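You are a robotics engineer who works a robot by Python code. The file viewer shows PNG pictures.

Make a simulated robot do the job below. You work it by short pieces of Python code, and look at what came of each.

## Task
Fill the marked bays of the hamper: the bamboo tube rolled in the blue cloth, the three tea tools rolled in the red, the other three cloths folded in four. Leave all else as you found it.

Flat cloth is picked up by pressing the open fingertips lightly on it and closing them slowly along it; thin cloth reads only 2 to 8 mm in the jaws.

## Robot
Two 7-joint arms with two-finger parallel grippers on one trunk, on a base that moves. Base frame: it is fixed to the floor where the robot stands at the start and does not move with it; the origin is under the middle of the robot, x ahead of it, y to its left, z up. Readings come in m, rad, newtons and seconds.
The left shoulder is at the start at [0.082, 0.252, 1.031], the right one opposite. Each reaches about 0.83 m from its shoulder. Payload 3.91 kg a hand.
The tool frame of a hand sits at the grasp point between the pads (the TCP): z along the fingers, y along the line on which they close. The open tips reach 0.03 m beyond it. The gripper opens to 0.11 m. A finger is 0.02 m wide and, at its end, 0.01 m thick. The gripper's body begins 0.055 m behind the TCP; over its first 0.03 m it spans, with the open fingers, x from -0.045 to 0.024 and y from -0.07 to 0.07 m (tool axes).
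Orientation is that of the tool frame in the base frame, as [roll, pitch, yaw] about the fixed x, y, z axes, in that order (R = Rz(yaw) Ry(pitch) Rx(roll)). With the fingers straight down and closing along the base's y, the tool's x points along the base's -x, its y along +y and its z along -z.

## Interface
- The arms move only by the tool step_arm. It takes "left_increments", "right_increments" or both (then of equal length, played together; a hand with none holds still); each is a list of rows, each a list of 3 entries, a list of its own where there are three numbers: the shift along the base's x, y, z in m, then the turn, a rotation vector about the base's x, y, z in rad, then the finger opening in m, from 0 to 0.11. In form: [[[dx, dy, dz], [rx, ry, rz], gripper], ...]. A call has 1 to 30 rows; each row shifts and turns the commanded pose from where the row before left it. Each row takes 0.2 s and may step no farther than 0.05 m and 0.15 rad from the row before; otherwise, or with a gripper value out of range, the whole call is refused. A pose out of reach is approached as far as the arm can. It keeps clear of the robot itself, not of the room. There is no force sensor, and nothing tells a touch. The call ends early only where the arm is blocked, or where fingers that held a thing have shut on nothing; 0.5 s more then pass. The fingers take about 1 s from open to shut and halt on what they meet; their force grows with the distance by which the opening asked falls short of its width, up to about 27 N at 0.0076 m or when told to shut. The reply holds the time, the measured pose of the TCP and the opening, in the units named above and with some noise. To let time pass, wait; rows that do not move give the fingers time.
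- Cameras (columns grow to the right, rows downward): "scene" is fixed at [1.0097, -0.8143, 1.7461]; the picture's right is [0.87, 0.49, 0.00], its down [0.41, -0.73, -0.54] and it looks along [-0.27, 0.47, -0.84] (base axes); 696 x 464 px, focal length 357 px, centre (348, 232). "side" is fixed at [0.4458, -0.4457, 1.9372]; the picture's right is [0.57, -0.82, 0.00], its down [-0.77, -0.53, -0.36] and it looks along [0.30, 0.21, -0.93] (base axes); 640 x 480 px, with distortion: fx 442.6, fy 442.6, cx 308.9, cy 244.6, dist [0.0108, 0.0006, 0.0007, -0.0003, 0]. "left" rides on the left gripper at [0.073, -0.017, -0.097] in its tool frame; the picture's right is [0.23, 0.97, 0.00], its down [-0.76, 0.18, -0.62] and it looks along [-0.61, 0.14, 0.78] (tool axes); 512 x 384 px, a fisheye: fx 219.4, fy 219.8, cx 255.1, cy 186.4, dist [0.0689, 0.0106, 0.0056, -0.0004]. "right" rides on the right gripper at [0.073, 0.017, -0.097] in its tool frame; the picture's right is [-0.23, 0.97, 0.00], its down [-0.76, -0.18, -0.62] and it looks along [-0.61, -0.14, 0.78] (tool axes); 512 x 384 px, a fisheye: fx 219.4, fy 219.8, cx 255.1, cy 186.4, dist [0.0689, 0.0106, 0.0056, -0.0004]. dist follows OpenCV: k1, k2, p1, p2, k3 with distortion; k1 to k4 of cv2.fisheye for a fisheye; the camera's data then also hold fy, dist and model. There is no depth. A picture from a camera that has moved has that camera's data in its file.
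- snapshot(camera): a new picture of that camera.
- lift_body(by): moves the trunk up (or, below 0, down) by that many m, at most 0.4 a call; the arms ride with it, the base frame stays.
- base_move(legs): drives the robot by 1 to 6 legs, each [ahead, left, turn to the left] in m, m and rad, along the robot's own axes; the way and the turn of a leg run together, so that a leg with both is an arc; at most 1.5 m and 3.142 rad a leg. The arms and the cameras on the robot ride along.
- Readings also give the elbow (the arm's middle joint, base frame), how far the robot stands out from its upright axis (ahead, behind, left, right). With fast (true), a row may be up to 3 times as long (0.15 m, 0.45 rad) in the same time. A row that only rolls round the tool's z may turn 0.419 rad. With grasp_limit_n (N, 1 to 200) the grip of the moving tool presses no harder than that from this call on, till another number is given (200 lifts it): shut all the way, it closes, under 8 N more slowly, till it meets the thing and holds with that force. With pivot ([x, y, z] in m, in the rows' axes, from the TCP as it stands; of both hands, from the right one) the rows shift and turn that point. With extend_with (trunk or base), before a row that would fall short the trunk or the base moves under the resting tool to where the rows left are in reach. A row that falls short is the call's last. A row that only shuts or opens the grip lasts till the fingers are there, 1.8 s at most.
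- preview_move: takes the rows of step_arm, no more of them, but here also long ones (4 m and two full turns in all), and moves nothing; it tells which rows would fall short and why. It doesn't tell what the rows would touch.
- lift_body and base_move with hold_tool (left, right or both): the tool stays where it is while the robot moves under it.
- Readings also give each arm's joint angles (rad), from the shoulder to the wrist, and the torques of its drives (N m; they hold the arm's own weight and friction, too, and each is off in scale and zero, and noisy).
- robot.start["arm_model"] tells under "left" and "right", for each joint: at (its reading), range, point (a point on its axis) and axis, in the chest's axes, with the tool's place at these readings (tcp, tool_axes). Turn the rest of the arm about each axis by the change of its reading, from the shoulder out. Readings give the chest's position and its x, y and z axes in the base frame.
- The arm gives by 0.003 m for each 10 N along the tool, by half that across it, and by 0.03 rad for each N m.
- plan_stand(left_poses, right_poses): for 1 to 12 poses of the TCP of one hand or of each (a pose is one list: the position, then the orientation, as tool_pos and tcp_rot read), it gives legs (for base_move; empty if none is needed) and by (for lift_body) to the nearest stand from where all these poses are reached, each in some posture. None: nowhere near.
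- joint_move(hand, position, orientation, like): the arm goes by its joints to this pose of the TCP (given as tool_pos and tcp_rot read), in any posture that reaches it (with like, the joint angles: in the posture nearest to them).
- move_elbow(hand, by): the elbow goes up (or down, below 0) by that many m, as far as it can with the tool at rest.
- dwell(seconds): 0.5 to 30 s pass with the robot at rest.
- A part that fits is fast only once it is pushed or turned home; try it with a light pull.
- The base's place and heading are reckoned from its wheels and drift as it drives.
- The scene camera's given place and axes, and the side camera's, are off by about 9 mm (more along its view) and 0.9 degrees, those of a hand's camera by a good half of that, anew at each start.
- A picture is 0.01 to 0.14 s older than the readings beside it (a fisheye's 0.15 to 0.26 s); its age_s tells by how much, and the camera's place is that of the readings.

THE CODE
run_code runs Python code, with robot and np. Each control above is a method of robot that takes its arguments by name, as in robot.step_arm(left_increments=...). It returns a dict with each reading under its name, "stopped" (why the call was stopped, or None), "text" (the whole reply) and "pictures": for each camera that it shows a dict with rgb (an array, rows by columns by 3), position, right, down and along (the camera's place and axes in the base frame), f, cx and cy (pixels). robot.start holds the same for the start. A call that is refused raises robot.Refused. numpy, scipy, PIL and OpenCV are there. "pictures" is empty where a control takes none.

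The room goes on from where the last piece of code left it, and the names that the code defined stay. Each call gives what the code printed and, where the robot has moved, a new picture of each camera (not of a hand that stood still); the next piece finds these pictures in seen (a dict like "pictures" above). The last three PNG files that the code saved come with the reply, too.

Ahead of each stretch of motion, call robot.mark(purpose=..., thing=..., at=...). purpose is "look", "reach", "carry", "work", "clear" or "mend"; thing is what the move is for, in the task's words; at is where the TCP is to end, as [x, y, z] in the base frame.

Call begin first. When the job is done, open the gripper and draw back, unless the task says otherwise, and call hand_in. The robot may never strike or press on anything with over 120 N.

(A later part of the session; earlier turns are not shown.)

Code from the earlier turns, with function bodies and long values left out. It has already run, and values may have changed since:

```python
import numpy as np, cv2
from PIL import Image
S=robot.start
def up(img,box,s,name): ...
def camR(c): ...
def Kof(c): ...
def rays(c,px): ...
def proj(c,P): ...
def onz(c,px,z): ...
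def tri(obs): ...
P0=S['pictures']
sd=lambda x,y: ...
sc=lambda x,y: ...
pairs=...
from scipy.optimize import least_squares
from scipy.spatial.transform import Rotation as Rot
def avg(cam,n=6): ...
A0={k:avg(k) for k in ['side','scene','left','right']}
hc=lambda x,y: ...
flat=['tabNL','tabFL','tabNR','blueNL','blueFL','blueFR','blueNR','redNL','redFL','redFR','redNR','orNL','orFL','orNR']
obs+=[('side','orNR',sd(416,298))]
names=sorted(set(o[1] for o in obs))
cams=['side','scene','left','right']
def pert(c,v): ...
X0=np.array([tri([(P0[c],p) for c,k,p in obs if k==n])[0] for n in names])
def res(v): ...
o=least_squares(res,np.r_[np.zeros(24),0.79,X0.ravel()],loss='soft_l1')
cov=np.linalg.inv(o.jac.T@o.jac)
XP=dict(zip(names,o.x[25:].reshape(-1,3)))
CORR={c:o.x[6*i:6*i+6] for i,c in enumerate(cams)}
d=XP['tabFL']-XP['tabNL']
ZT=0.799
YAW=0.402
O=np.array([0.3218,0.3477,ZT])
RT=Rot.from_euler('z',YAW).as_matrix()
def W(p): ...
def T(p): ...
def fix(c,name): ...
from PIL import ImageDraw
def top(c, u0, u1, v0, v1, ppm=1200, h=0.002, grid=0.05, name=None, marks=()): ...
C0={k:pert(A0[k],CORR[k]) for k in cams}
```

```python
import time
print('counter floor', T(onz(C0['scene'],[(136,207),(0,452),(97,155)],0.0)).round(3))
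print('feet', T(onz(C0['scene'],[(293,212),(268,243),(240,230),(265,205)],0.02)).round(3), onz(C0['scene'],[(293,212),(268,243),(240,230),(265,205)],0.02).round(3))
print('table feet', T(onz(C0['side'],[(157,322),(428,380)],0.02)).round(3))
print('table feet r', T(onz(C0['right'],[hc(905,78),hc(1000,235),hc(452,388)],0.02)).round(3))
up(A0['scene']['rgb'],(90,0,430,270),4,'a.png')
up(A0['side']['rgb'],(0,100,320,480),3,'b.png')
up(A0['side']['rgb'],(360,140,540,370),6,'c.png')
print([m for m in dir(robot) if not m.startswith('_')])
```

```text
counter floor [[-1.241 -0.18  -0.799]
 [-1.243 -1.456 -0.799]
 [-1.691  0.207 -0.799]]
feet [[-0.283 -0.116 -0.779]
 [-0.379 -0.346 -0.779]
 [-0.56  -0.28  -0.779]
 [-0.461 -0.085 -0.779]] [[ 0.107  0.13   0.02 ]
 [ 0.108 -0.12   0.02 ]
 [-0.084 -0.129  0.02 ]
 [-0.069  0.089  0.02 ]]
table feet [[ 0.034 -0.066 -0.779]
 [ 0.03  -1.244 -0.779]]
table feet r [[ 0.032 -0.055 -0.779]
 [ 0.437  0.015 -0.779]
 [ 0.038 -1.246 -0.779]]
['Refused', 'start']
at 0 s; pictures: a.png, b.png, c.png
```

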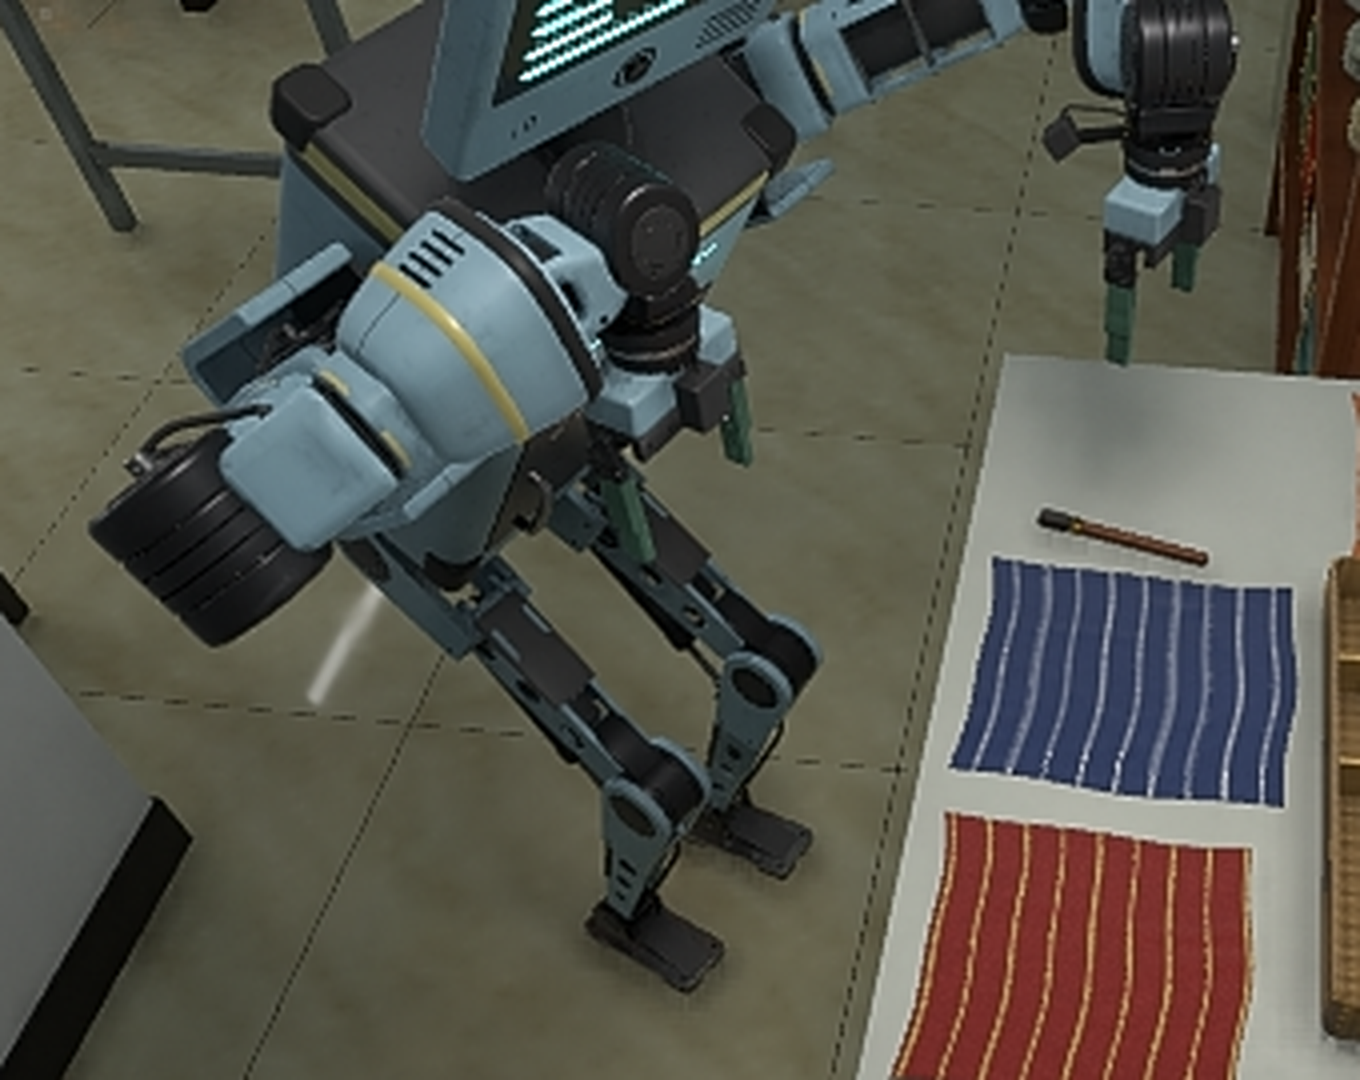

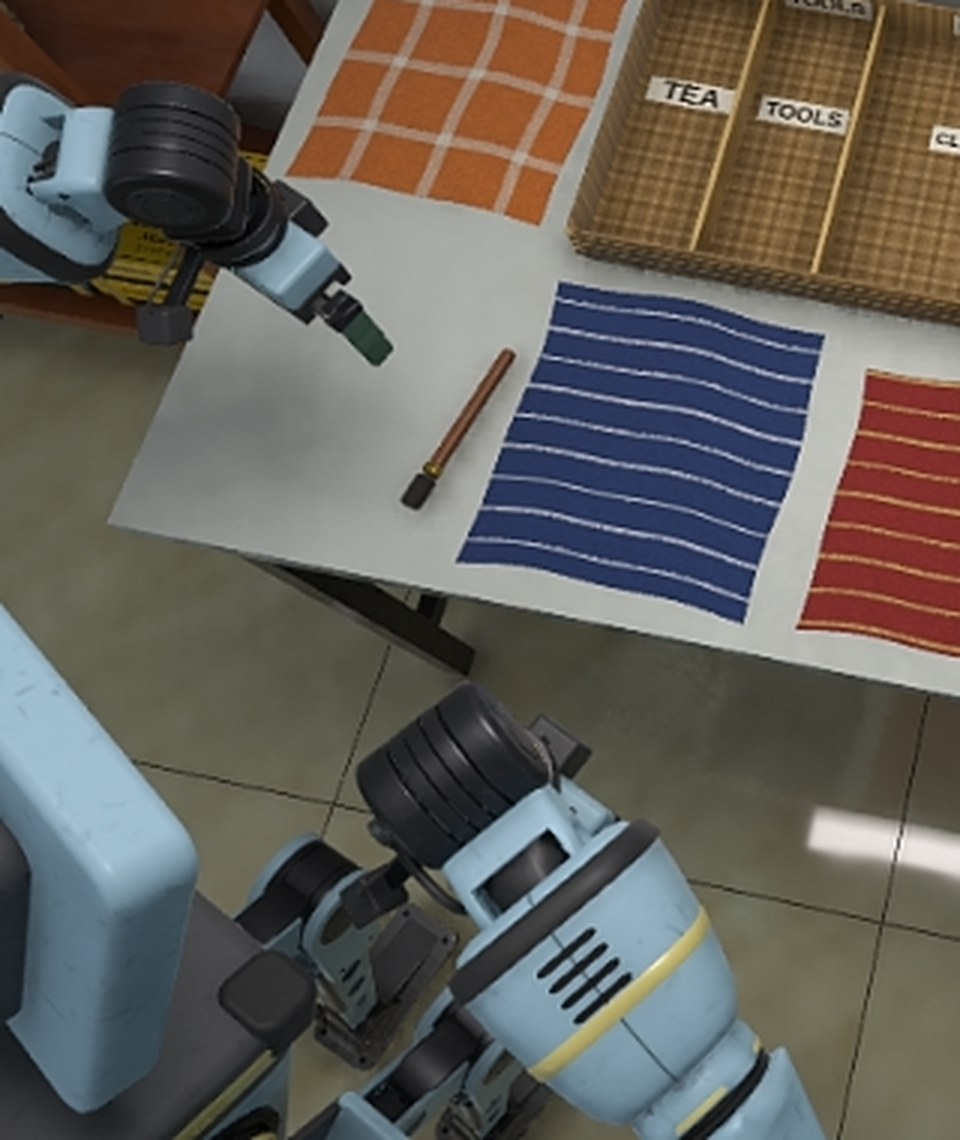

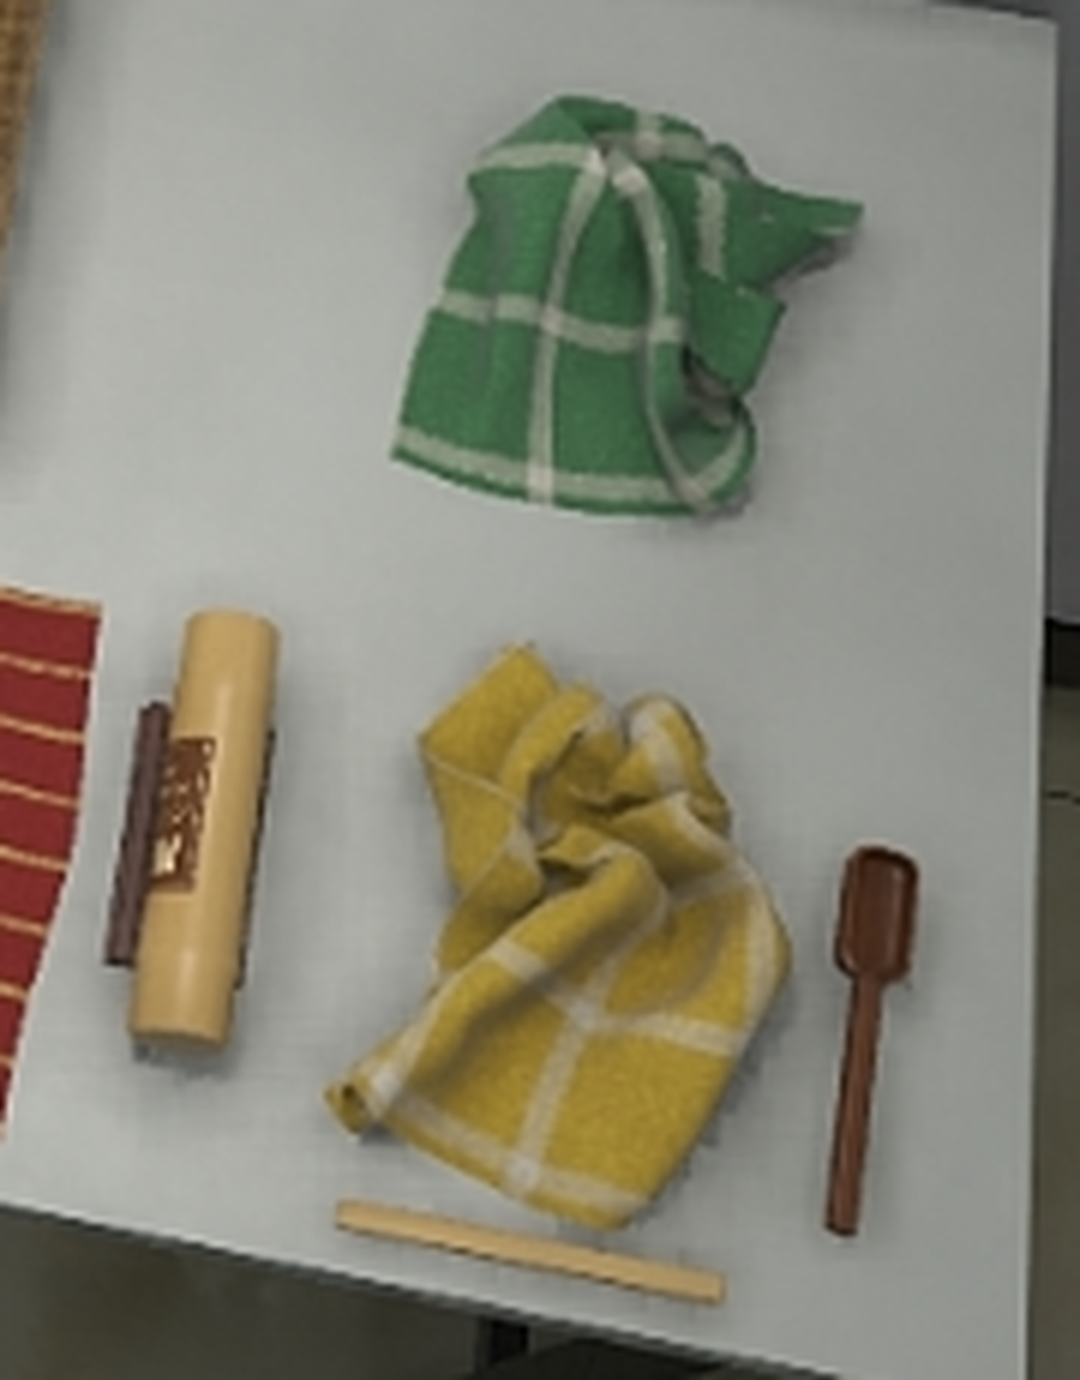

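```python
AM=S['arm_model']; ST=dict(S)
def fk_chest(h,q):
    m=AM[h]; R=np.eye(3); t=np.zeros(3); pts=[];axs=[]
    for i in range(7):
        p=np.array(m['point'][i]); a=np.array(m['axis'][i]); a=a/np.linalg.norm(a)
        pts.append(R@p+t); axs.append(R@a)
        Ri=Rot.from_rotvec(a*(q[i]-m['at'][i])).as_matrix()
        t=R@(p-Ri@p)+t; R=R@Ri
    TA=np.array(m['tool_axes']).T; u,s,vt=np.linalg.svd(TA); TA=u@vt
    return R@np.array(m['tcp'])+t, R@TA, np.array(pts), np.array(axs)
def chest_of(st): return np.array(st['chest position']), np.array(st['chest axes']).T
def fk(h,q,ch):
    p,R,pts,axs=fk_chest(h,q); cp,cR=ch
    return cR@p+cp, cR@R, pts@cR.T+cp, axs@cR.T
for h in('left','right'):
    p,R,pts,axs=fk(h,S[h+'_joint angles'],chest_of(S)); print(p.round(4),Rot.from_matrix(R).as_euler('xyz').round(3)); print(pts.round(3))
def chest_at(u,v,dyaw=0):
    # chest pose if the base stands at table coords (u,v) facing the table
    Rz=Rot.from_euler('z',YAW+dyaw).as_matrix(); b=W([u,v,-ZT])
    cp,cR=chest_of(S); return Rz@cp+b, Rz@cR
def ik(h,p,R,q0,ch,it=60):
    q=np.array(q0,float); rg=np.array(AM[h]['range'])
    for _ in range(it):
        pp,RR,pts,axs=fk(h,q,ch)
        e=np.r_[p-pp,0.3*Rot.from_matrix(R@RR.T).as_rotvec()]
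        if np.linalg.norm(e)<2e-4: break
        J=np.r_[np.cross(axs,pp-pts).T,0.3*axs.T]
        w=np.clip(np.minimum(q-rg[:,0],rg[:,1]-q)/0.4,0.05,1)
        dq=(J*w).T@np.linalg.solve((J*w)@J.T+1e-4*np.eye(6),e)
        dq*=min(1,0.2/np.abs(dq).max()); q=np.clip(q+dq,rg[:,0]+.01,rg[:,1]-.01)
    return q,np.linalg.norm(e),pts
RD=np.diag([-1.,1,-1])
def ori(yaw=0,pitch=0,roll=0):
    # table-frame orientation. yaw (deg) about vertical from the start posture (closing along v, camera toward the robot);
    # pitch>0: fingers point away from the robot (+u); roll>0: fingers point to the left (+v)
    return Rot.from_euler('x',roll,degrees=True).as_matrix()@Rot.from_euler('y',-pitch,degrees=True).as_matrix()@Rot.from_euler('z',yaw,degrees=True).as_matrix()@RD
print(ori(0,30,0)[:,2],ori(0,0,30)[:,2],ori(90)[:,0])
def simpath(h,ps,ch,q0):
    q=np.array(q0); 
    for (p,R) in ps:
        q,e,pts=ik(h,W(p),RT@R,q,ch,150); print('  ',h,np.round(p,3),'err %.3f'%e,q.round(2),'elbow',T(pts[3]).round(2),'wrist',T(pts[5]).round(2))
    return q
for bu in(-0.30,-0.36):
    ch=chest_at(bu,-0.5); print(bu)
    simpath('right',[([0.17,-0.94,0.03],ori(0)),([0.14,-0.447,0.03],ori(90)),([0.03,-0.52,0.03],ori(90)),([0.14,-0.52,0.03],ori(90,40)),([0.18,-0.52,0.03],ori(90,-40)),([0.2,-0.45,0.03],ori(90,0)),([0.5,-0.39,0.04],ori(0,30))],ch,S['right_joint angles'])
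    simpath('left',[([0.03,-0.38,0.03],ori(-90)),([0.14,-0.38,0.03],ori(-90,40)),([0.18,-0.38,0.03],ori(-90,-40)),([0.2,-0.45,0.03],ori(-90,0)),([0.5,-0.39,0.04],ori(0,30))],ch,S['left_joint angles'])
def pose6(p,R): return list(map(float,W(p)))+list(map(float,Rot.from_matrix(RT@R).as_euler('xyz')))
t=time.time()
r=robot.plan_stand(left_poses=[pose6([0.5,-0.39,0.04],ori(0,0))]); print(r['text'] if r else r, time.time()-t)
r=robot.plan_stand(right_poses=[pose6([0.65,-0.6,0.04],ori(0,0))]); print(r['text'] if r else r, time.time()-t)
```

```text
[0.5592 0.1913 1.0299] [ 3.141e+00 -3.000e-03 -3.137e+00]
[[0.082 0.182 1.031]
 [0.082 0.252 1.031]
 [0.157 0.306 1.069]
 [0.347 0.407 1.162]
 [0.429 0.351 1.188]
 [0.56  0.191 1.22 ]
 [0.56  0.191 1.165]]
[ 0.3803 -0.2063  1.0481] [-3.141e+00  3.000e-03  3.138e+00]
[[ 0.082 -0.182  1.031]
 [ 0.082 -0.252  1.031]
 [ 0.136 -0.329  1.065]
 [ 0.282 -0.488  1.158]
 [ 0.329 -0.404  1.195]
 [ 0.38  -0.206  1.238]
 [ 0.38  -0.206  1.183]]
[ 0.5        0.        -0.8660254] [ 0.         0.5       -0.8660254] [-2.22044605e-16 -1.00000000e+00  0.00000000e+00]
-0.3
   right [ 0.17 -0.94  0.03] err 0.000 [ 2.33  1.33 -1.8   1.86 -1.55  1.49 -2.62] elbow [-0.11 -1.07  0.24] wrist [ 0.17 -0.94  0.22]
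   right [ 0.14  -0.447  0.03 ] err 0.038 [ 2.17  0.1  -1.61  1.69 -1.57  1.53 -2.99] elbow [ 0.12 -0.75  0.23] wrist [ 0.14 -0.45  0.22]
   right [ 0.03 -0.52  0.03] err 0.000 [ 2.18  0.29 -1.62  2.22 -1.59  1.53 -2.78] elbow [ 0.11 -0.82  0.23] wrist [ 0.03 -0.52  0.22]
   right [ 0.14 -0.52  0.03] err 0.000 [ 2.28  0.23 -1.86  2.23 -2.27  1.61 -2.64] elbow [ 0.11 -0.8   0.26] wrist [ 0.02 -0.52  0.18]
   right [ 0.18 -0.52  0.03] err 0.163 [ 1.82  0.08 -1.15  1.14 -1.37  2.   -2.99] elbow [ 0.1  -0.75  0.13] wrist [ 0.3  -0.52  0.17]
   right [ 0.2  -0.45  0.03] err 0.095 [ 2.17  0.08 -1.61  1.48 -1.57  1.53 -2.99] elbow [ 0.12 -0.75  0.23] wrist [ 0.2  -0.45  0.22]
   right [ 0.5  -0.39  0.04] err 0.113 [ 2.1  -0.33 -1.62  0.27 -1.93  1.04 -2.37] elbow [ 0.08 -0.6   0.21] wrist [ 0.37 -0.49  0.19]
   left [ 0.03 -0.38  0.03] err 0.000 [ 2.32  0.62 -1.77  2.43  1.57 -1.4   0.22] elbow [ 0.07 -0.08  0.27] wrist [ 0.03 -0.38  0.22]
   left [ 0.14 -0.38  0.03] err 0.000 [ 2.34  0.57 -1.97  2.45  0.77 -1.52  0.42] elbow [ 0.08 -0.09  0.27] wrist [ 0.02 -0.38  0.18]
   left [ 0.18 -0.38  0.03] err 0.000 [ 2.21  0.38 -1.81  1.34  2.22 -1.78 -0.62] elbow [ 0.1  -0.15  0.24] wrist [ 0.3  -0.38  0.18]
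   left [ 0.2  -0.45  0.03] err 0.000 [ 2.36  0.34 -1.84  1.72  1.72 -1.34 -0.23] elbow [ 0.1  -0.16  0.29] wrist [ 0.2  -0.45  0.22]
   left [ 0.5  -0.39  0.04] err 0.000 [ 2.17 -0.04 -1.82  0.39  1.56 -1.01  0.5 ] elbow [ 0.11 -0.29  0.23] wrist [ 0.4  -0.39  0.2 ]
-0.36
   right [ 0.17 -0.94  0.03] err 0.000 [ 2.3   1.16 -1.79  1.62 -1.52  1.48 -2.69] elbow [-0.12 -1.05  0.25] wrist [ 0.17 -0.94  0.22]
   right [ 0.14  -0.447  0.03 ] err 0.095 [ 2.17  0.07 -1.61  1.47 -1.57  1.53 -2.99] elbow [ 0.06 -0.74  0.23] wrist [ 0.14 -0.45  0.22]
   right [ 0.03 -0.52  0.03] err 0.000 [ 2.17  0.32 -1.62  2.04 -1.58  1.53 -2.99] elbow [ 0.05 -0.83  0.23] wrist [ 0.03 -0.52  0.22]
   right [ 0.14 -0.52  0.03] err 0.000 [ 2.21  0.29 -1.79  2.07 -2.32  1.54 -2.86] elbow [ 0.05 -0.82  0.24] wrist [ 0.02 -0.52  0.18]
   right [ 0.18 -0.52  0.03] err 0.248 [ 1.94 -0.05 -1.21  0.72 -1.42  2.   -2.99] elbow [ 0.05 -0.71  0.17] wrist [ 0.3  -0.53  0.17]
   right [ 0.2  -0.45  0.03] err 0.156 [ 2.16  0.01 -1.6   1.21 -1.57  1.53 -2.99] elbow [ 0.06 -0.73  0.23] wrist [ 0.19 -0.45  0.22]
   right [ 0.5  -0.39  0.04] err 0.127 [ 2.09 -0.39 -1.66  0.04 -1.82  0.93 -2.54] elbow [ 0.03 -0.62  0.21] wrist [ 0.3  -0.48  0.19]
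   left [ 0.03 -0.38  0.03] err 0.000 [ 2.31  0.63 -1.77  2.23  1.6  -1.41  0.02] elbow [ 0.01 -0.08  0.27] wrist [ 0.03 -0.38  0.22]
   left [ 0.14 -0.38  0.03] err 0.000 [ 2.31  0.6  -1.92  2.26  0.79 -1.4   0.25] elbow [ 0.01 -0.08  0.26] wrist [ 0.02 -0.38  0.18]
   left [ 0.18 -0.38  0.03] err 0.000 [ 2.18  0.22 -1.82  0.94  2.19 -1.91 -0.82] elbow [ 0.05 -0.21  0.23] wrist [ 0.3  -0.38  0.18]
   left [ 0.2  -0.45  0.03] err 0.000 [ 2.28  0.28 -1.77  1.45  1.7  -1.42 -0.42] elbow [ 0.05 -0.18  0.26] wrist [ 0.2  -0.45  0.22]
   left [ 0.5  -0.39  0.04] err 0.052 [ 2.13 -0.09 -1.78  0.24  1.57 -0.94  0.4 ] elbow [ 0.04 -0.34  0.21] wrist [ 0.35 -0.38  0.19]
legs: [[0.375, -0.15, 0.0]]
by: 0.0 0.20741057395935059
legs: [[0.3, 0.0, 0.0], [0.0, 0.0, 1.047]]
by: 0.0 0.386228084564209
at 0 s; pictures: scene, side
```

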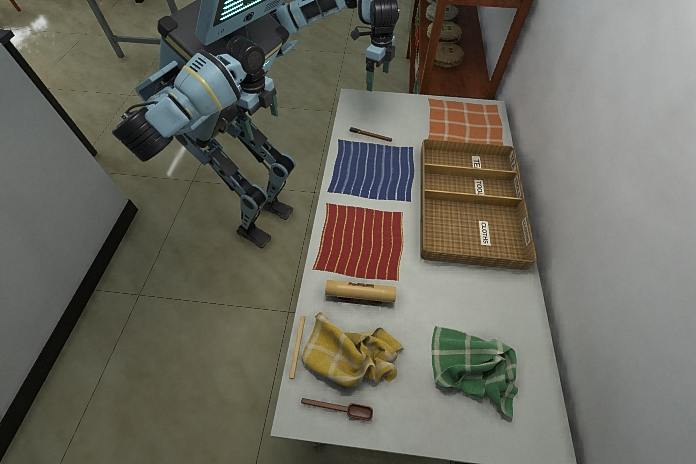

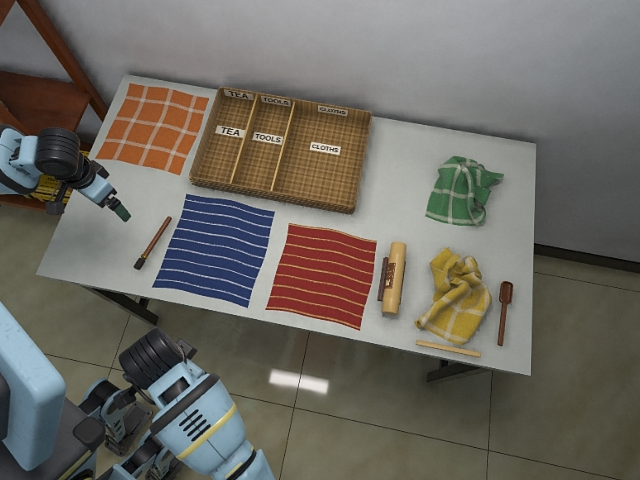

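```python
def cat(L,name):
    I=Image.new('RGB',(sum(i.width for i in L)+6*(len(L)-1),max(i.height for i in L))); x=0
    for i in L: I.paste(i,(x,0)); x+=i.width+6
    I.save(name)
cat([top(C0[k],0.04,0.30,-1.0,-0.88,3000,h=h,grid=0.02) for h in(0.024,0.032) for k in('side','scene')],'a.png')
cat([top(C0[k],-0.01,0.26,-1.27,-0.99,2600,h=0.005,grid=0.02) for k in('side','scene')],'b.png')
```

```text
at 0 s; pictures: a.png, b.png
```

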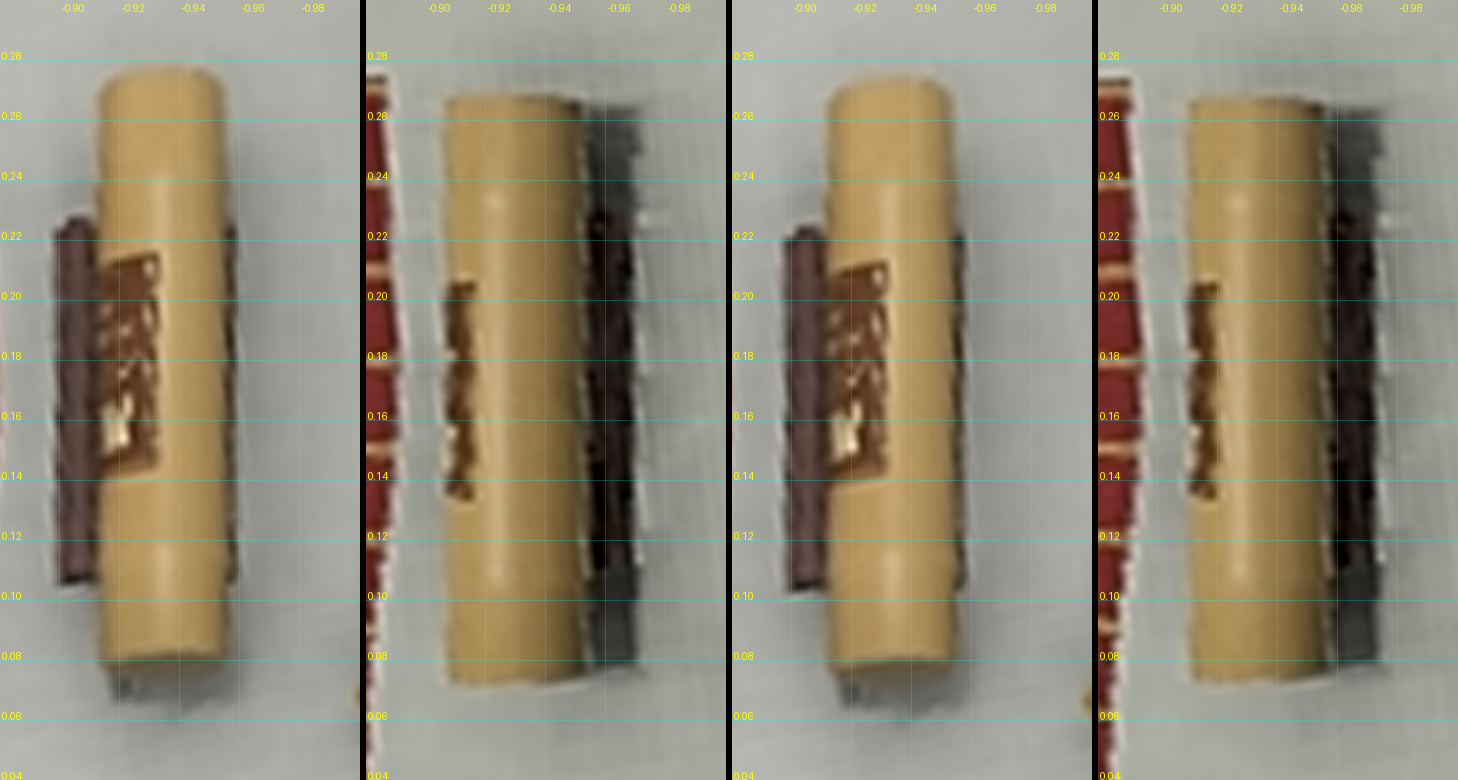

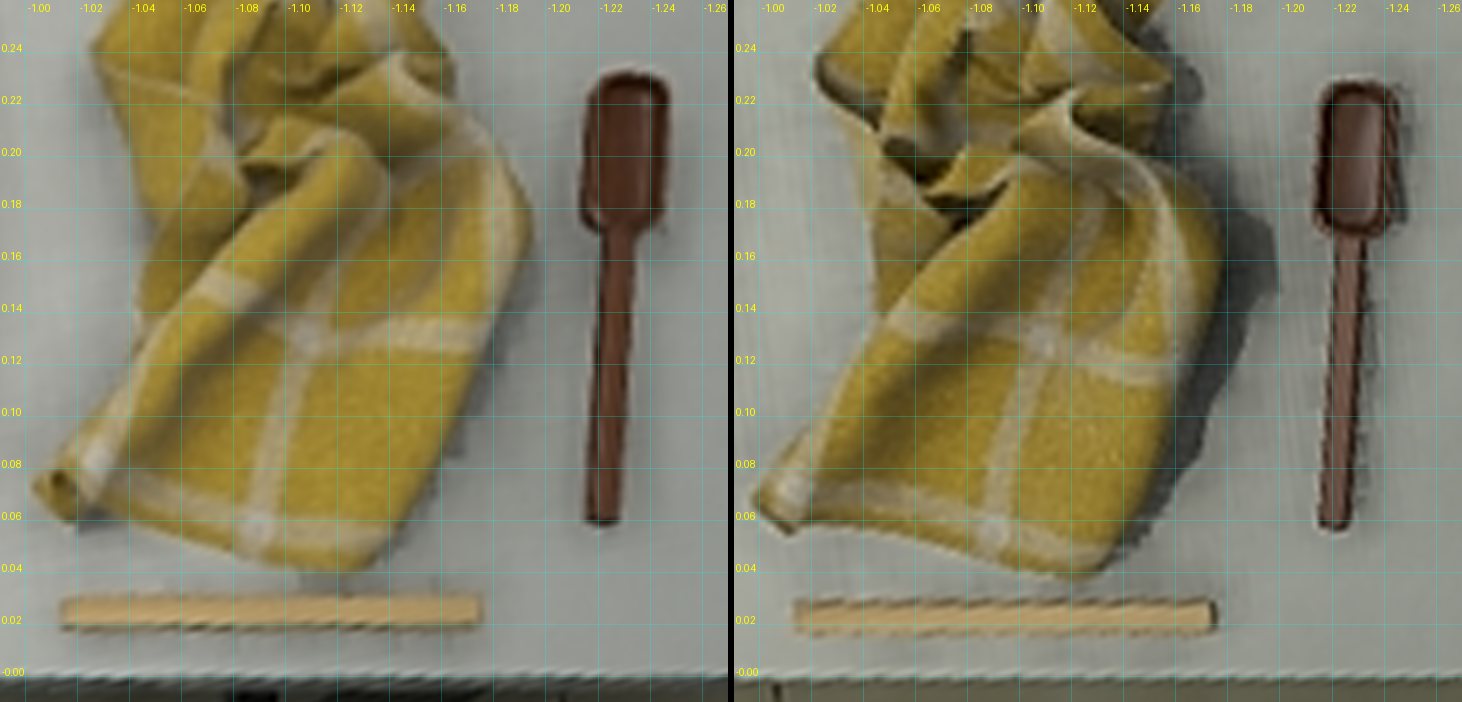

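```python
def leg_to(st,u,v,dyaw=0):
    x,y,th=st['robot x, y, heading']; g=W([u,v,0])[:2]-[x,y]
    c,s=np.cos(th),np.sin(th); d=np.array([c*g[0]+s*g[1],-s*g[0]+c*g[1]]); a=YAW+dyaw-th
    if abs(a)>1e-4:
        V=np.array([[np.sin(a)/a,-(1-np.cos(a))/a],[(1-np.cos(a))/a,np.sin(a)/a]]); d=np.linalg.solve(V,d)
    return [float(d[0]),float(d[1]),float(a)]
leg=leg_to(S,-0.26,-0.47); print(leg)
robot.mark(purpose='reach',thing='bamboo tube',at=[float(x) for x in W([0.17,-0.9335,0.05])])
t=time.time()
ST=robot.base_move(legs=[leg]); print(ST['text'],time.time()-t)
print(T(list(ST['robot x, y, heading'][:2])+[0]))
```

```text
[0.22829019612489293, -0.2366693899935944, 0.405]
clock: 3.0
left_tool_pos: [0.6965, 0.2206, 1.0297]
left_tcp_rot: [3.14, -0.004, -2.728]
left_opening: 0.11
left_joint angles: [2.641, 0.572, -1.724, 1.459, 1.957, -1.726, 0.89]
left_joint torques: [18.6, -0.16, 8.69, -2.61, -0.04, -0.11, -0.08]
left_elbow: [0.416, 0.3338, 1.1622]
right_tool_pos: [0.6915, -0.2154, 1.048]
right_tcp_rot: [-3.142, 0.004, -2.736]
right_opening: 0.11
right_joint angles: [2.728, 0.873, -1.517, 2.121, -1.002, 1.78, -1.819]
right_joint torques: [11.64, -2.66, 6.4, -3.16, 0.05, -0.05, -0.03]
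right_elbow: [0.7119, -0.513, 1.158]
trunk travel left (down, up): [-0.291, 0.223]
robot x, y, heading: [0.2596, -0.1786, 0.412]
stands out: [0.61, 0.32, 0.48, 0.55]
chest position: [0.3202, -0.1516, 1.0418]
chest axes: [[0.7597, 0.3299, -0.5604], [-0.3982, 0.9173, 0.0001], [0.514, 0.2231, 0.8283]] 1.5539140701293945
[-0.26316141 -0.46000718 -0.799     ]
at 3 s; pictures: scene, right, left, side
```

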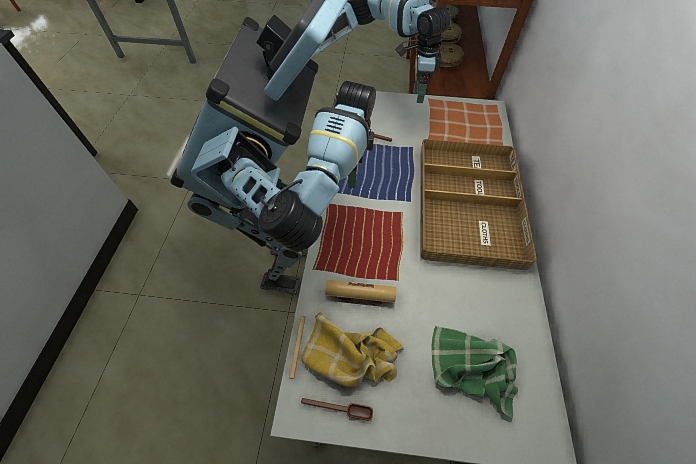

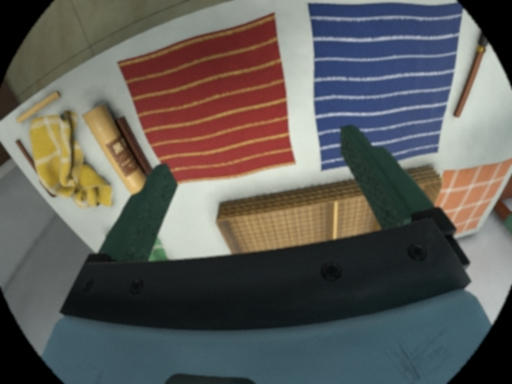

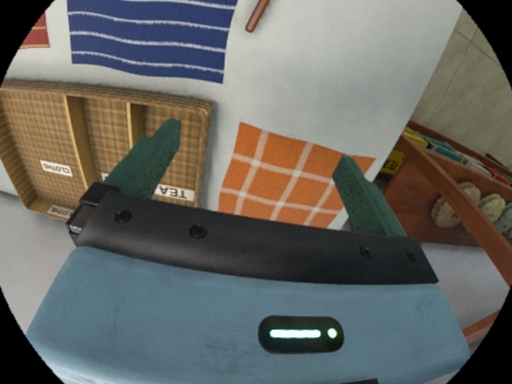

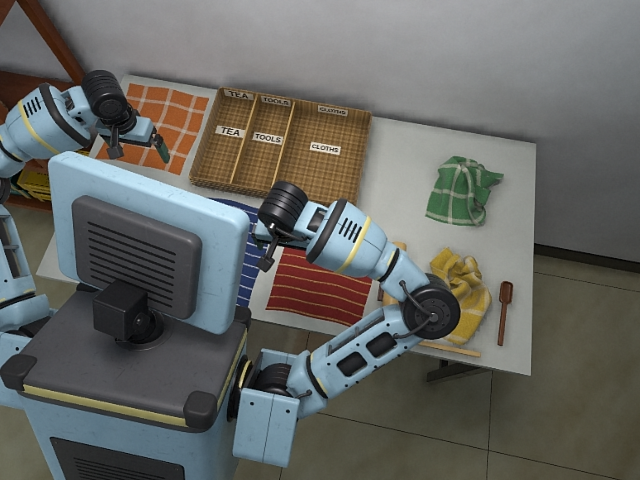

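```python
A1={k:avg(k,4) for k in ['left','right']}
up(A1['left']['rgb'],(0,0,512,260),2.5,'a.png')
up(A1['right']['rgb'],(0,0,512,260),2.5,'b.png')
for k in('left','right'):
    print(k,{n:((proj(A1[k],XP[n])[0]+.5)*2.5-.5).round(0).tolist() for n in names})
```

```text
left {'blueFL': [538.0, 222.0], 'blueFR': [164.0, 168.0], 'blueNL': [672.0, -294.0], 'blueNR': [182.0, -320.0], 'brushF': [601.0, 88.0], 'brushN': [765.0, -200.0], 'div1F': [349.0, 604.0], 'div1N': [294.0, 271.0], 'grNL': [-131.0, 239.0], 'orFL': [776.0, 630.0], 'orNL': [927.0, 409.0], 'orNR': [583.0, 318.0], 'redFL': [107.0, 127.0], 'redFR': [-97.0, 127.0], 'redNL': [114.0, -298.0], 'redNR': [-141.0, -223.0], 'stickL': [-238.0, -182.0], 'stickR': [-309.0, -134.0], 'tabFL': [786.0, 648.0], 'tabNL': [1186.0, -73.0], 'tabNR': [-353.0, -130.0]}
right {'blueFL': [1081.0, 384.0], 'blueFR': [795.0, 431.0], 'blueNL': [1145.0, 12.0], 'blueNR': [756.0, 22.0], 'brushF': [1128.0, 296.0], 'brushN': [1206.0, 75.0], 'div1F': [920.0, 674.0], 'div1N': [968.0, 480.0], 'grNL': [374.0, 566.0], 'orFL': [1181.0, 568.0], 'orNL': [1277.0, 393.0], 'orNR': [1099.0, 429.0], 'redFL': [731.0, 414.0], 'redFR': [432.0, 468.0], 'redNL': [675.0, 46.0], 'redNR': [290.0, 167.0], 'stickL': [145.0, 241.0], 'stickR': [47.0, 310.0], 'tabFL': [1184.0, 578.0], 'tabNL': [1409.0, 14.0], 'tabNR': [-18.0, 329.0]}
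at 3 s; pictures: a.png, b.png
```

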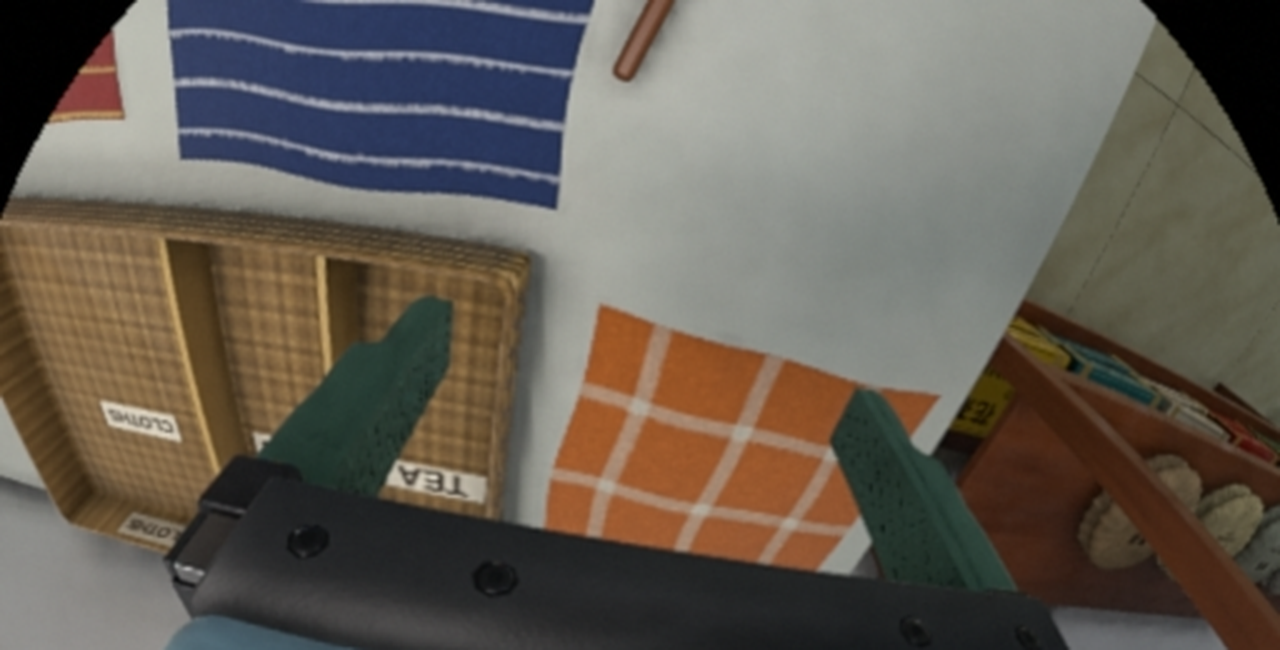

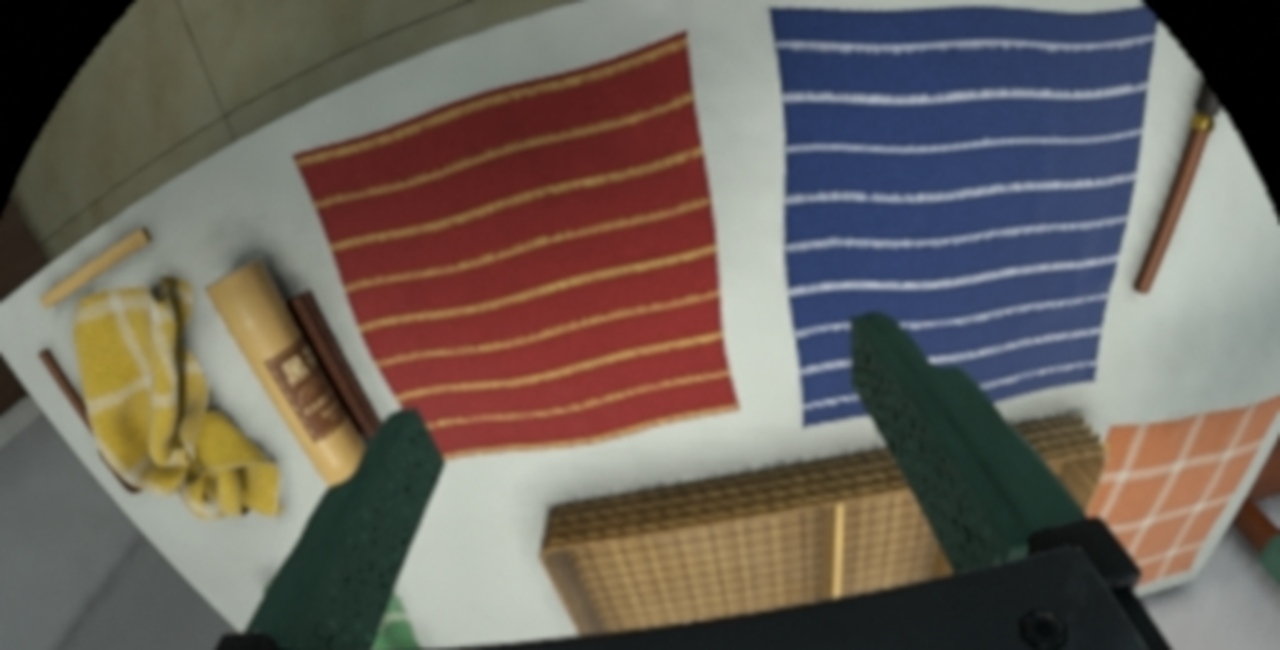

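```python
OBS=[(P0[c],c,0,k,p) for c,k,p in obs]
for k,p in {'blueFL':(556,209),'blueFR':(181,158),'brushF':(620,79),'orNL':(940,395),'orNR':(600,304),'redFL':(123,119)}.items(): OBS.append((A1['left'],'left',1,k,hc(*p)))
for k,p in {'blueFL':(1095,380),'blueFR':(805,426),'blueNR':(771,8),'brushF':(1141,291),'orNR':(1108,426),'redFL':(739,408),'redNL':(686,32),'redNR':(293,156),'stickL':(148,233),'stickR':(46,303)}.items(): OBS.append((A1['right'],'right',1,k,hc(*p)))
def mount(c,v):
    c=dict(c); R=camR(c); c['position']=c['position']+v[:3]@R
    c['right'],c['down'],c['along']=Rot.from_rotvec(v[3:]).as_matrix()@R; return c
def drift(c,d):
    c=dict(c); Rz=Rot.from_euler('z',d[2]).as_matrix(); piv=np.array([0.3,-0.2,0])
    c['position']=Rz@(c['position']-piv)+piv+[d[0],d[1],0]
    c['right'],c['down'],c['along']=camR(c)@Rz.T; return c
def BA(OBS,nst):
    names=sorted(set(o[3] for o in OBS))
    X0=np.array([XP[n] if n in XP else tri([(o[0],o[4]) for o in OBS if o[3]==n])[0] for n in names])
    grp={}
    for o in OBS: grp.setdefault((id(o[0]),o[1],o[2]),[o[0],[],[]]); g=grp[(id(o[0]),o[1],o[2])]; g[1].append(names.index(o[3])); g[2].append(o[4])
    n0=25+3*nst
    def res(v):
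        X=v[n0:].reshape(-1,3); r=[]
        for (_,cn,s),(c,idx,px) in grp.items():
            i=cams.index(cn)
            if i<2: c=pert(c,v[6*i:6*i+6])
            else:
                c=mount(c,v[6*i:6*i+6])
                if s>0: c=drift(c,v[25+3*(s-1):25+3*s])
            r+=list((proj(c,X[idx])-np.array(px)).ravel()/0.6)
        for i in range(4):
            r+=list(v[6*i:6*i+3]/(0.006 if i<2 else 0.0045))+list(v[6*i+3:6*i+6]/(0.010 if i<2 else 0.007))
        r+=list(v[25:n0]/0.02)
        for k in flat: r.append((X[names.index(k)][2]-v[24]-(0 if k.startswith('tab') else 0.002))/0.001)
        return np.array(r)
    o=least_squares(res,np.r_[np.zeros(24),ZT,np.zeros(3*nst),X0.ravel()],loss='soft_l1')
    cov=np.linalg.inv(o.jac.T@o.jac)
    print(o.x[:24].reshape(4,6).round(4),'z',o.x[24].round(4),np.sqrt(cov[24,24]).round(4),'drift',o.x[25:n0].round(4),'rms',np.sqrt(np.mean(o.fun**2)))
    return o.x,dict(zip(names,o.x[n0:].reshape(-1,3)))
xb,XP2=BA(OBS,1)
for k in names: print(k,(XP2[k]-XP[k]).round(4))
def toolpose(st,h): return np.array(st[h+'_tool_pos']),Rot.from_euler('xyz',st[h+'_tcp_rot']).as_matrix()
L=[]
for h in('left','right'):
    p,R=toolpose(ST,h); I=Image.fromarray(A1[h]['rgb'][90:270,90:450]).resize((1440,720),Image.LANCZOS); D=ImageDraw.Draw(I)
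    for y in(-0.055,0.055):
        for pts in ([(-.01,y,-.055),(-.01,y,.03),(.01,y,.03),(.01,y,-.055)],[(-.01,y,.03),(-.01,y*65/55,.03),(.01,y*65/55,.03),(.01,y,.03)]):
            q=(proj(A1[h],np.array(pts)@R.T+p)-[90,90]+.5)*4; D.line([tuple(x) for x in q],fill=(255,255,0))
    I.save('a.png' if h=='left' else 'b.png')
```

```text
[[ 0.0007  0.0001  0.0012 -0.0072  0.0043 -0.0018]
 [-0.001  -0.002  -0.0039  0.0071 -0.0037  0.0045]
 [ 0.0007  0.0034 -0.006   0.0036  0.0073 -0.0001]
 [ 0.0004 -0.002   0.0035  0.0006  0.0001  0.008 ]] z 0.7993 0.0053 drift [ 0.0065 -0.0018 -0.0065] rms 0.44075060966858004
blueFL [-0.0013 -0.0011  0.0005]
blueFR [-0.0012 -0.0013  0.0003]
blueNL [-0.0008 -0.0006  0.0001]
blueNR [-0.0012 -0.0002  0.0004]
brushF [-0.0005 -0.0004 -0.0006]
brushN [-0.0008 -0.0006 -0.0002]
div1F [-0.0012 -0.001  -0.0003]
div1N [-0.0009 -0.0009 -0.0001]
grNL [-0.001  -0.0005 -0.0002]
orFL [-0.0014 -0.0019  0.0002]
orNL [-0.0011 -0.0016  0.0003]
orNR [-0.001  -0.0015 -0.0002]
redFL [-0.0009 -0.0016  0.0002]
redFR [-0.0011 -0.0008  0.0002]
redNL [-0.0011 -0.0008  0.0002]
redNR [-0.0007 -0.0007  0.0002]
stickL [ 0.     -0.0002 -0.0012]
stickR [-0.0007 -0.0004  0.0005]
tabFL [-0.0014 -0.0019  0.0002]
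tabNL [-0.0007 -0.0012  0.0002]
tabNR [-0.0006 -0.0003  0.0002]
at 3 s; pictures: a.png, b.png
```

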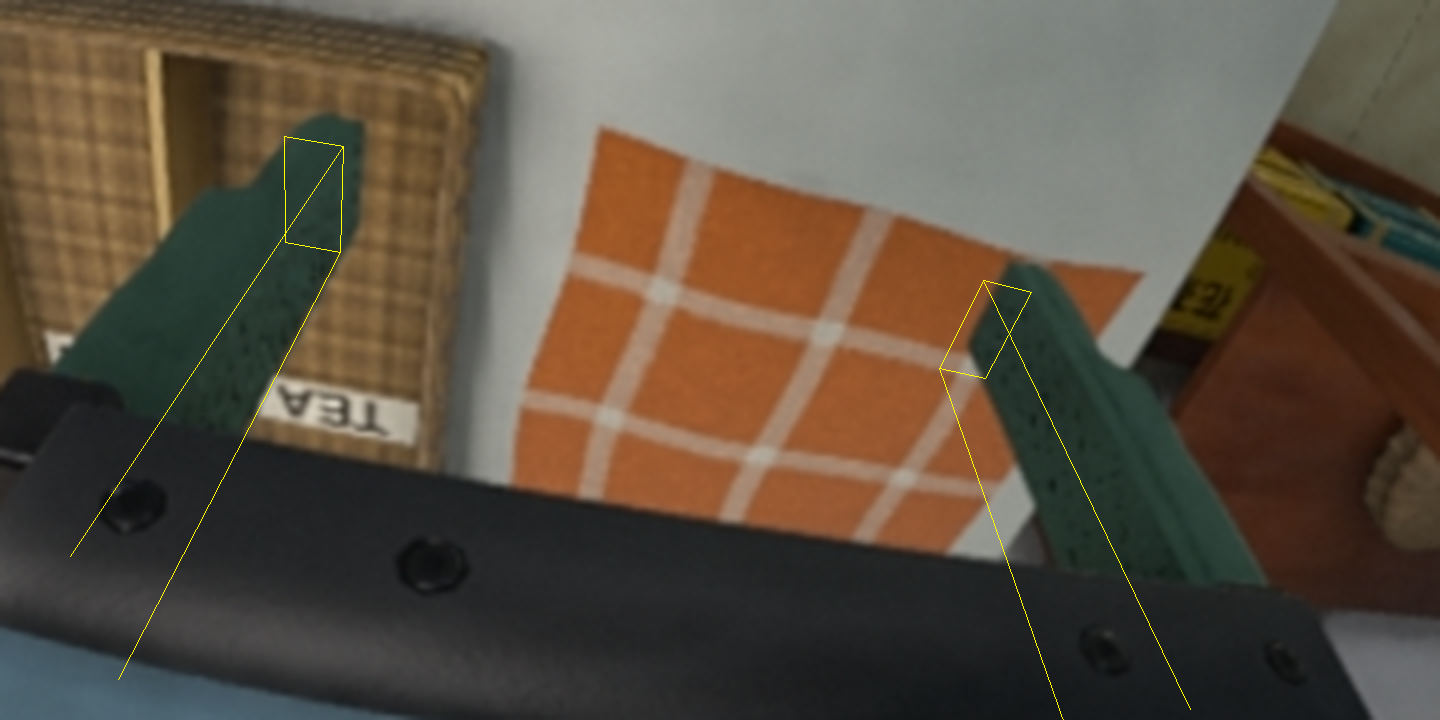

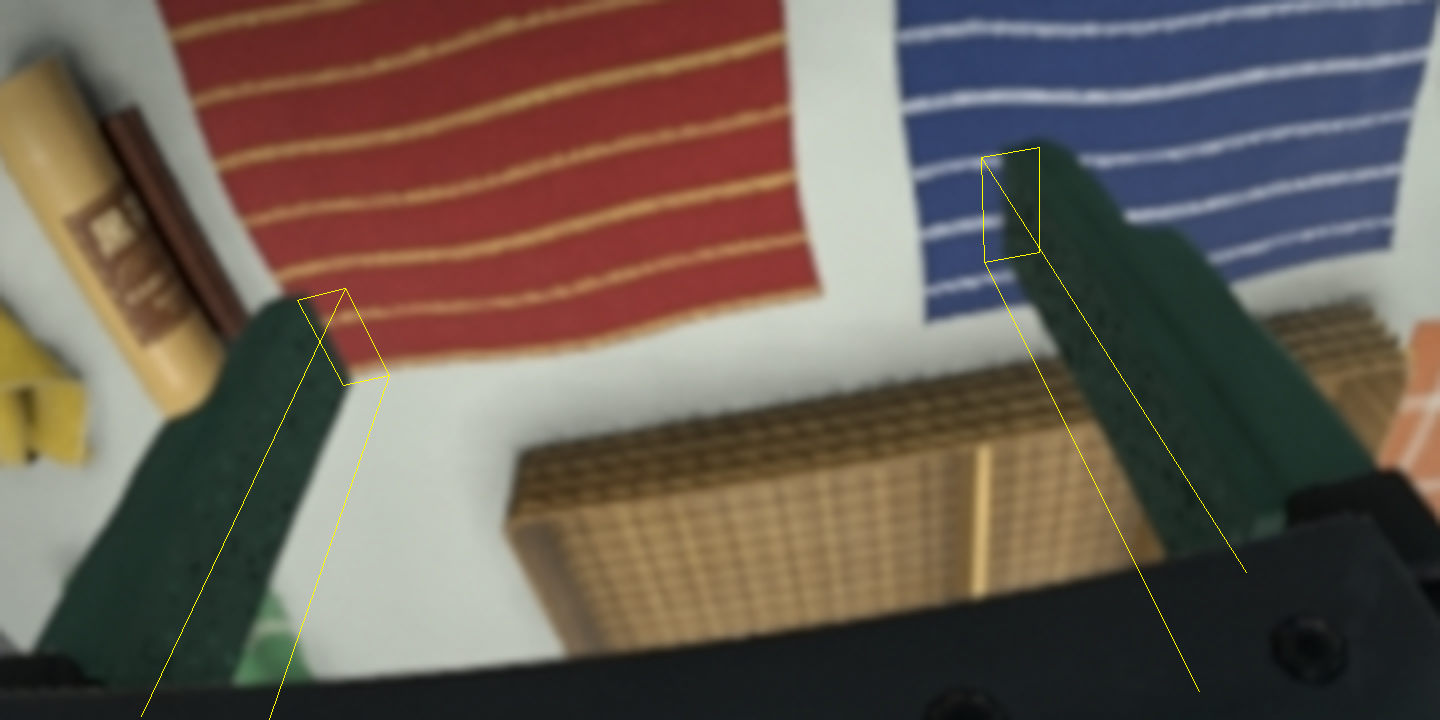

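```python
f4=lambda x,y:(90+(x+.5)/4-.5,90+(y+.5)/4-.5)
def toolcam(st,h,c):
    p,R=toolpose(st,h); c=dict(c); c['position']=(c['position']-p)@R; c['right'],c['down'],c['along']=camR(c)@R; return c
TC={h:toolcam(ST,h,ST['pictures'][h]) for h in('left','right')}
for h in TC: print(TC[h]['position'].round(4),TC[h]['along'].round(3))
TIPS=np.array([(-.01,-.055,.03),(.01,-.055,.03),(-.01,.055,.03),(.01,.055,.03)])
TPX={'left':[f4(365,122),f4(360,225),f4(1010,265),f4(968,348)],'right':[f4(307,296),f4(352,380),f4(1000,152),f4(1006,262)]}
SPX={'left':[hc(307,540),hc(495,578),hc(916,631),hc(1028,637)],'right':[hc(222,711),hc(341,714),hc(828,678),hc(1043,630)]}
def BA(OBS,nst,zprior=None):
    names=sorted(set(o[3] for o in OBS))
    X0=np.array([XP[n] if n in XP else tri([(o[0],o[4]) for o in OBS if o[3]==n])[0] for n in names])
    grp={}
    for o in OBS: g=grp.setdefault((id(o[0]),o[1],o[2]),[o[0],[],[]]); g[1].append(names.index(o[3])); g[2].append(o[4])
    nd=38; n0=nd+3*nst
    def res(v):
        X=v[n0:].reshape(-1,3); r=[]
        for (_,cn,s),(c,idx,px) in grp.items():
            i=cams.index(cn)
            if i<2: c=pert(c,v[6*i:6*i+6])
            else:
                c=mount(c,v[6*i:6*i+6]); c['position']=c['position']+v[25+3*(i-2):28+3*(i-2)]
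                if s>0: c=drift(c,v[nd+3*(s-1):nd+3*s])
            r+=list((proj(c,X[idx])-np.array(px)).ravel()/0.6)
        a=v[31:34];b=v[34:37]; SC=np.array([a*[1,-1,1],b*[1,-1,1],b,a])
        for i in(2,3):
            c=mount(TC[cams[i]],v[6*i:6*i+6])
            r+=list((proj(c,TIPS*[1,1+v[37],1])-TPX[cams[i]]).ravel()/1.2)+list((proj(c,SC)-SPX[cams[i]]).ravel()/0.7)
        r.append((a[0]-0.024)/0.003); r.append((b[0]-a[0])/0.001); r.append(v[37]/0.02)
        for i in range(4):
            r+=list(v[6*i:6*i+3]/(0.006 if i<2 else np.array([.004,.004,.007])))+list(v[6*i+3:6*i+6]/(0.010 if i<2 else 0.007))
        r+=list(v[25:31]/0.0025)+list(v[nd:n0]/0.02)
        for k in flat: r.append((X[names.index(k)][2]-v[24]-(0 if k.startswith('tab') else 0.002))/0.001)
        return np.array(r)
    o=least_squares(res,np.r_[np.zeros(24),ZT,np.zeros(6),[.024,.05,-.06,.024,.025,-.06,0],np.zeros(3*nst),X0.ravel()],loss='soft_l1')
    cov=np.linalg.inv(o.jac.T@o.jac)
    print(o.x[:24].reshape(4,6).round(4),'z',o.x[24].round(4),np.sqrt(cov[24,24]).round(4),'tool off',o.x[25:31].round(4),'screws',o.x[31:38].round(4),'drift',o.x[nd:n0].round(4),'rms',np.sqrt(np.mean(o.fun**2)))
    for i in(2,3):
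        c=mount(TC[cams[i]],o.x[6*i:6*i+6]); print((proj(c,TIPS*[1,1+o.x[37],1])-TPX[cams[i]]).round(1).tolist())
    return o.x,dict(zip(names,o.x[n0:].reshape(-1,3)))
xb,XP2=BA(OBS,1)
for k in ['tabNL','tabNR','tabFL','blueNL']: print(k,(XP2[k]-XP[k]).round(4))
```

```text
Traceback (most recent call last):
  File "code11", line 5, in <module>
    TC={h:toolcam(ST,h,ST['pictures'][h]) for h in('left','right')}
                       ~~~~~~~~~~~~~~^^^
KeyError: 'left'
at 3 s; pictures: none, as the robot has not moved
```

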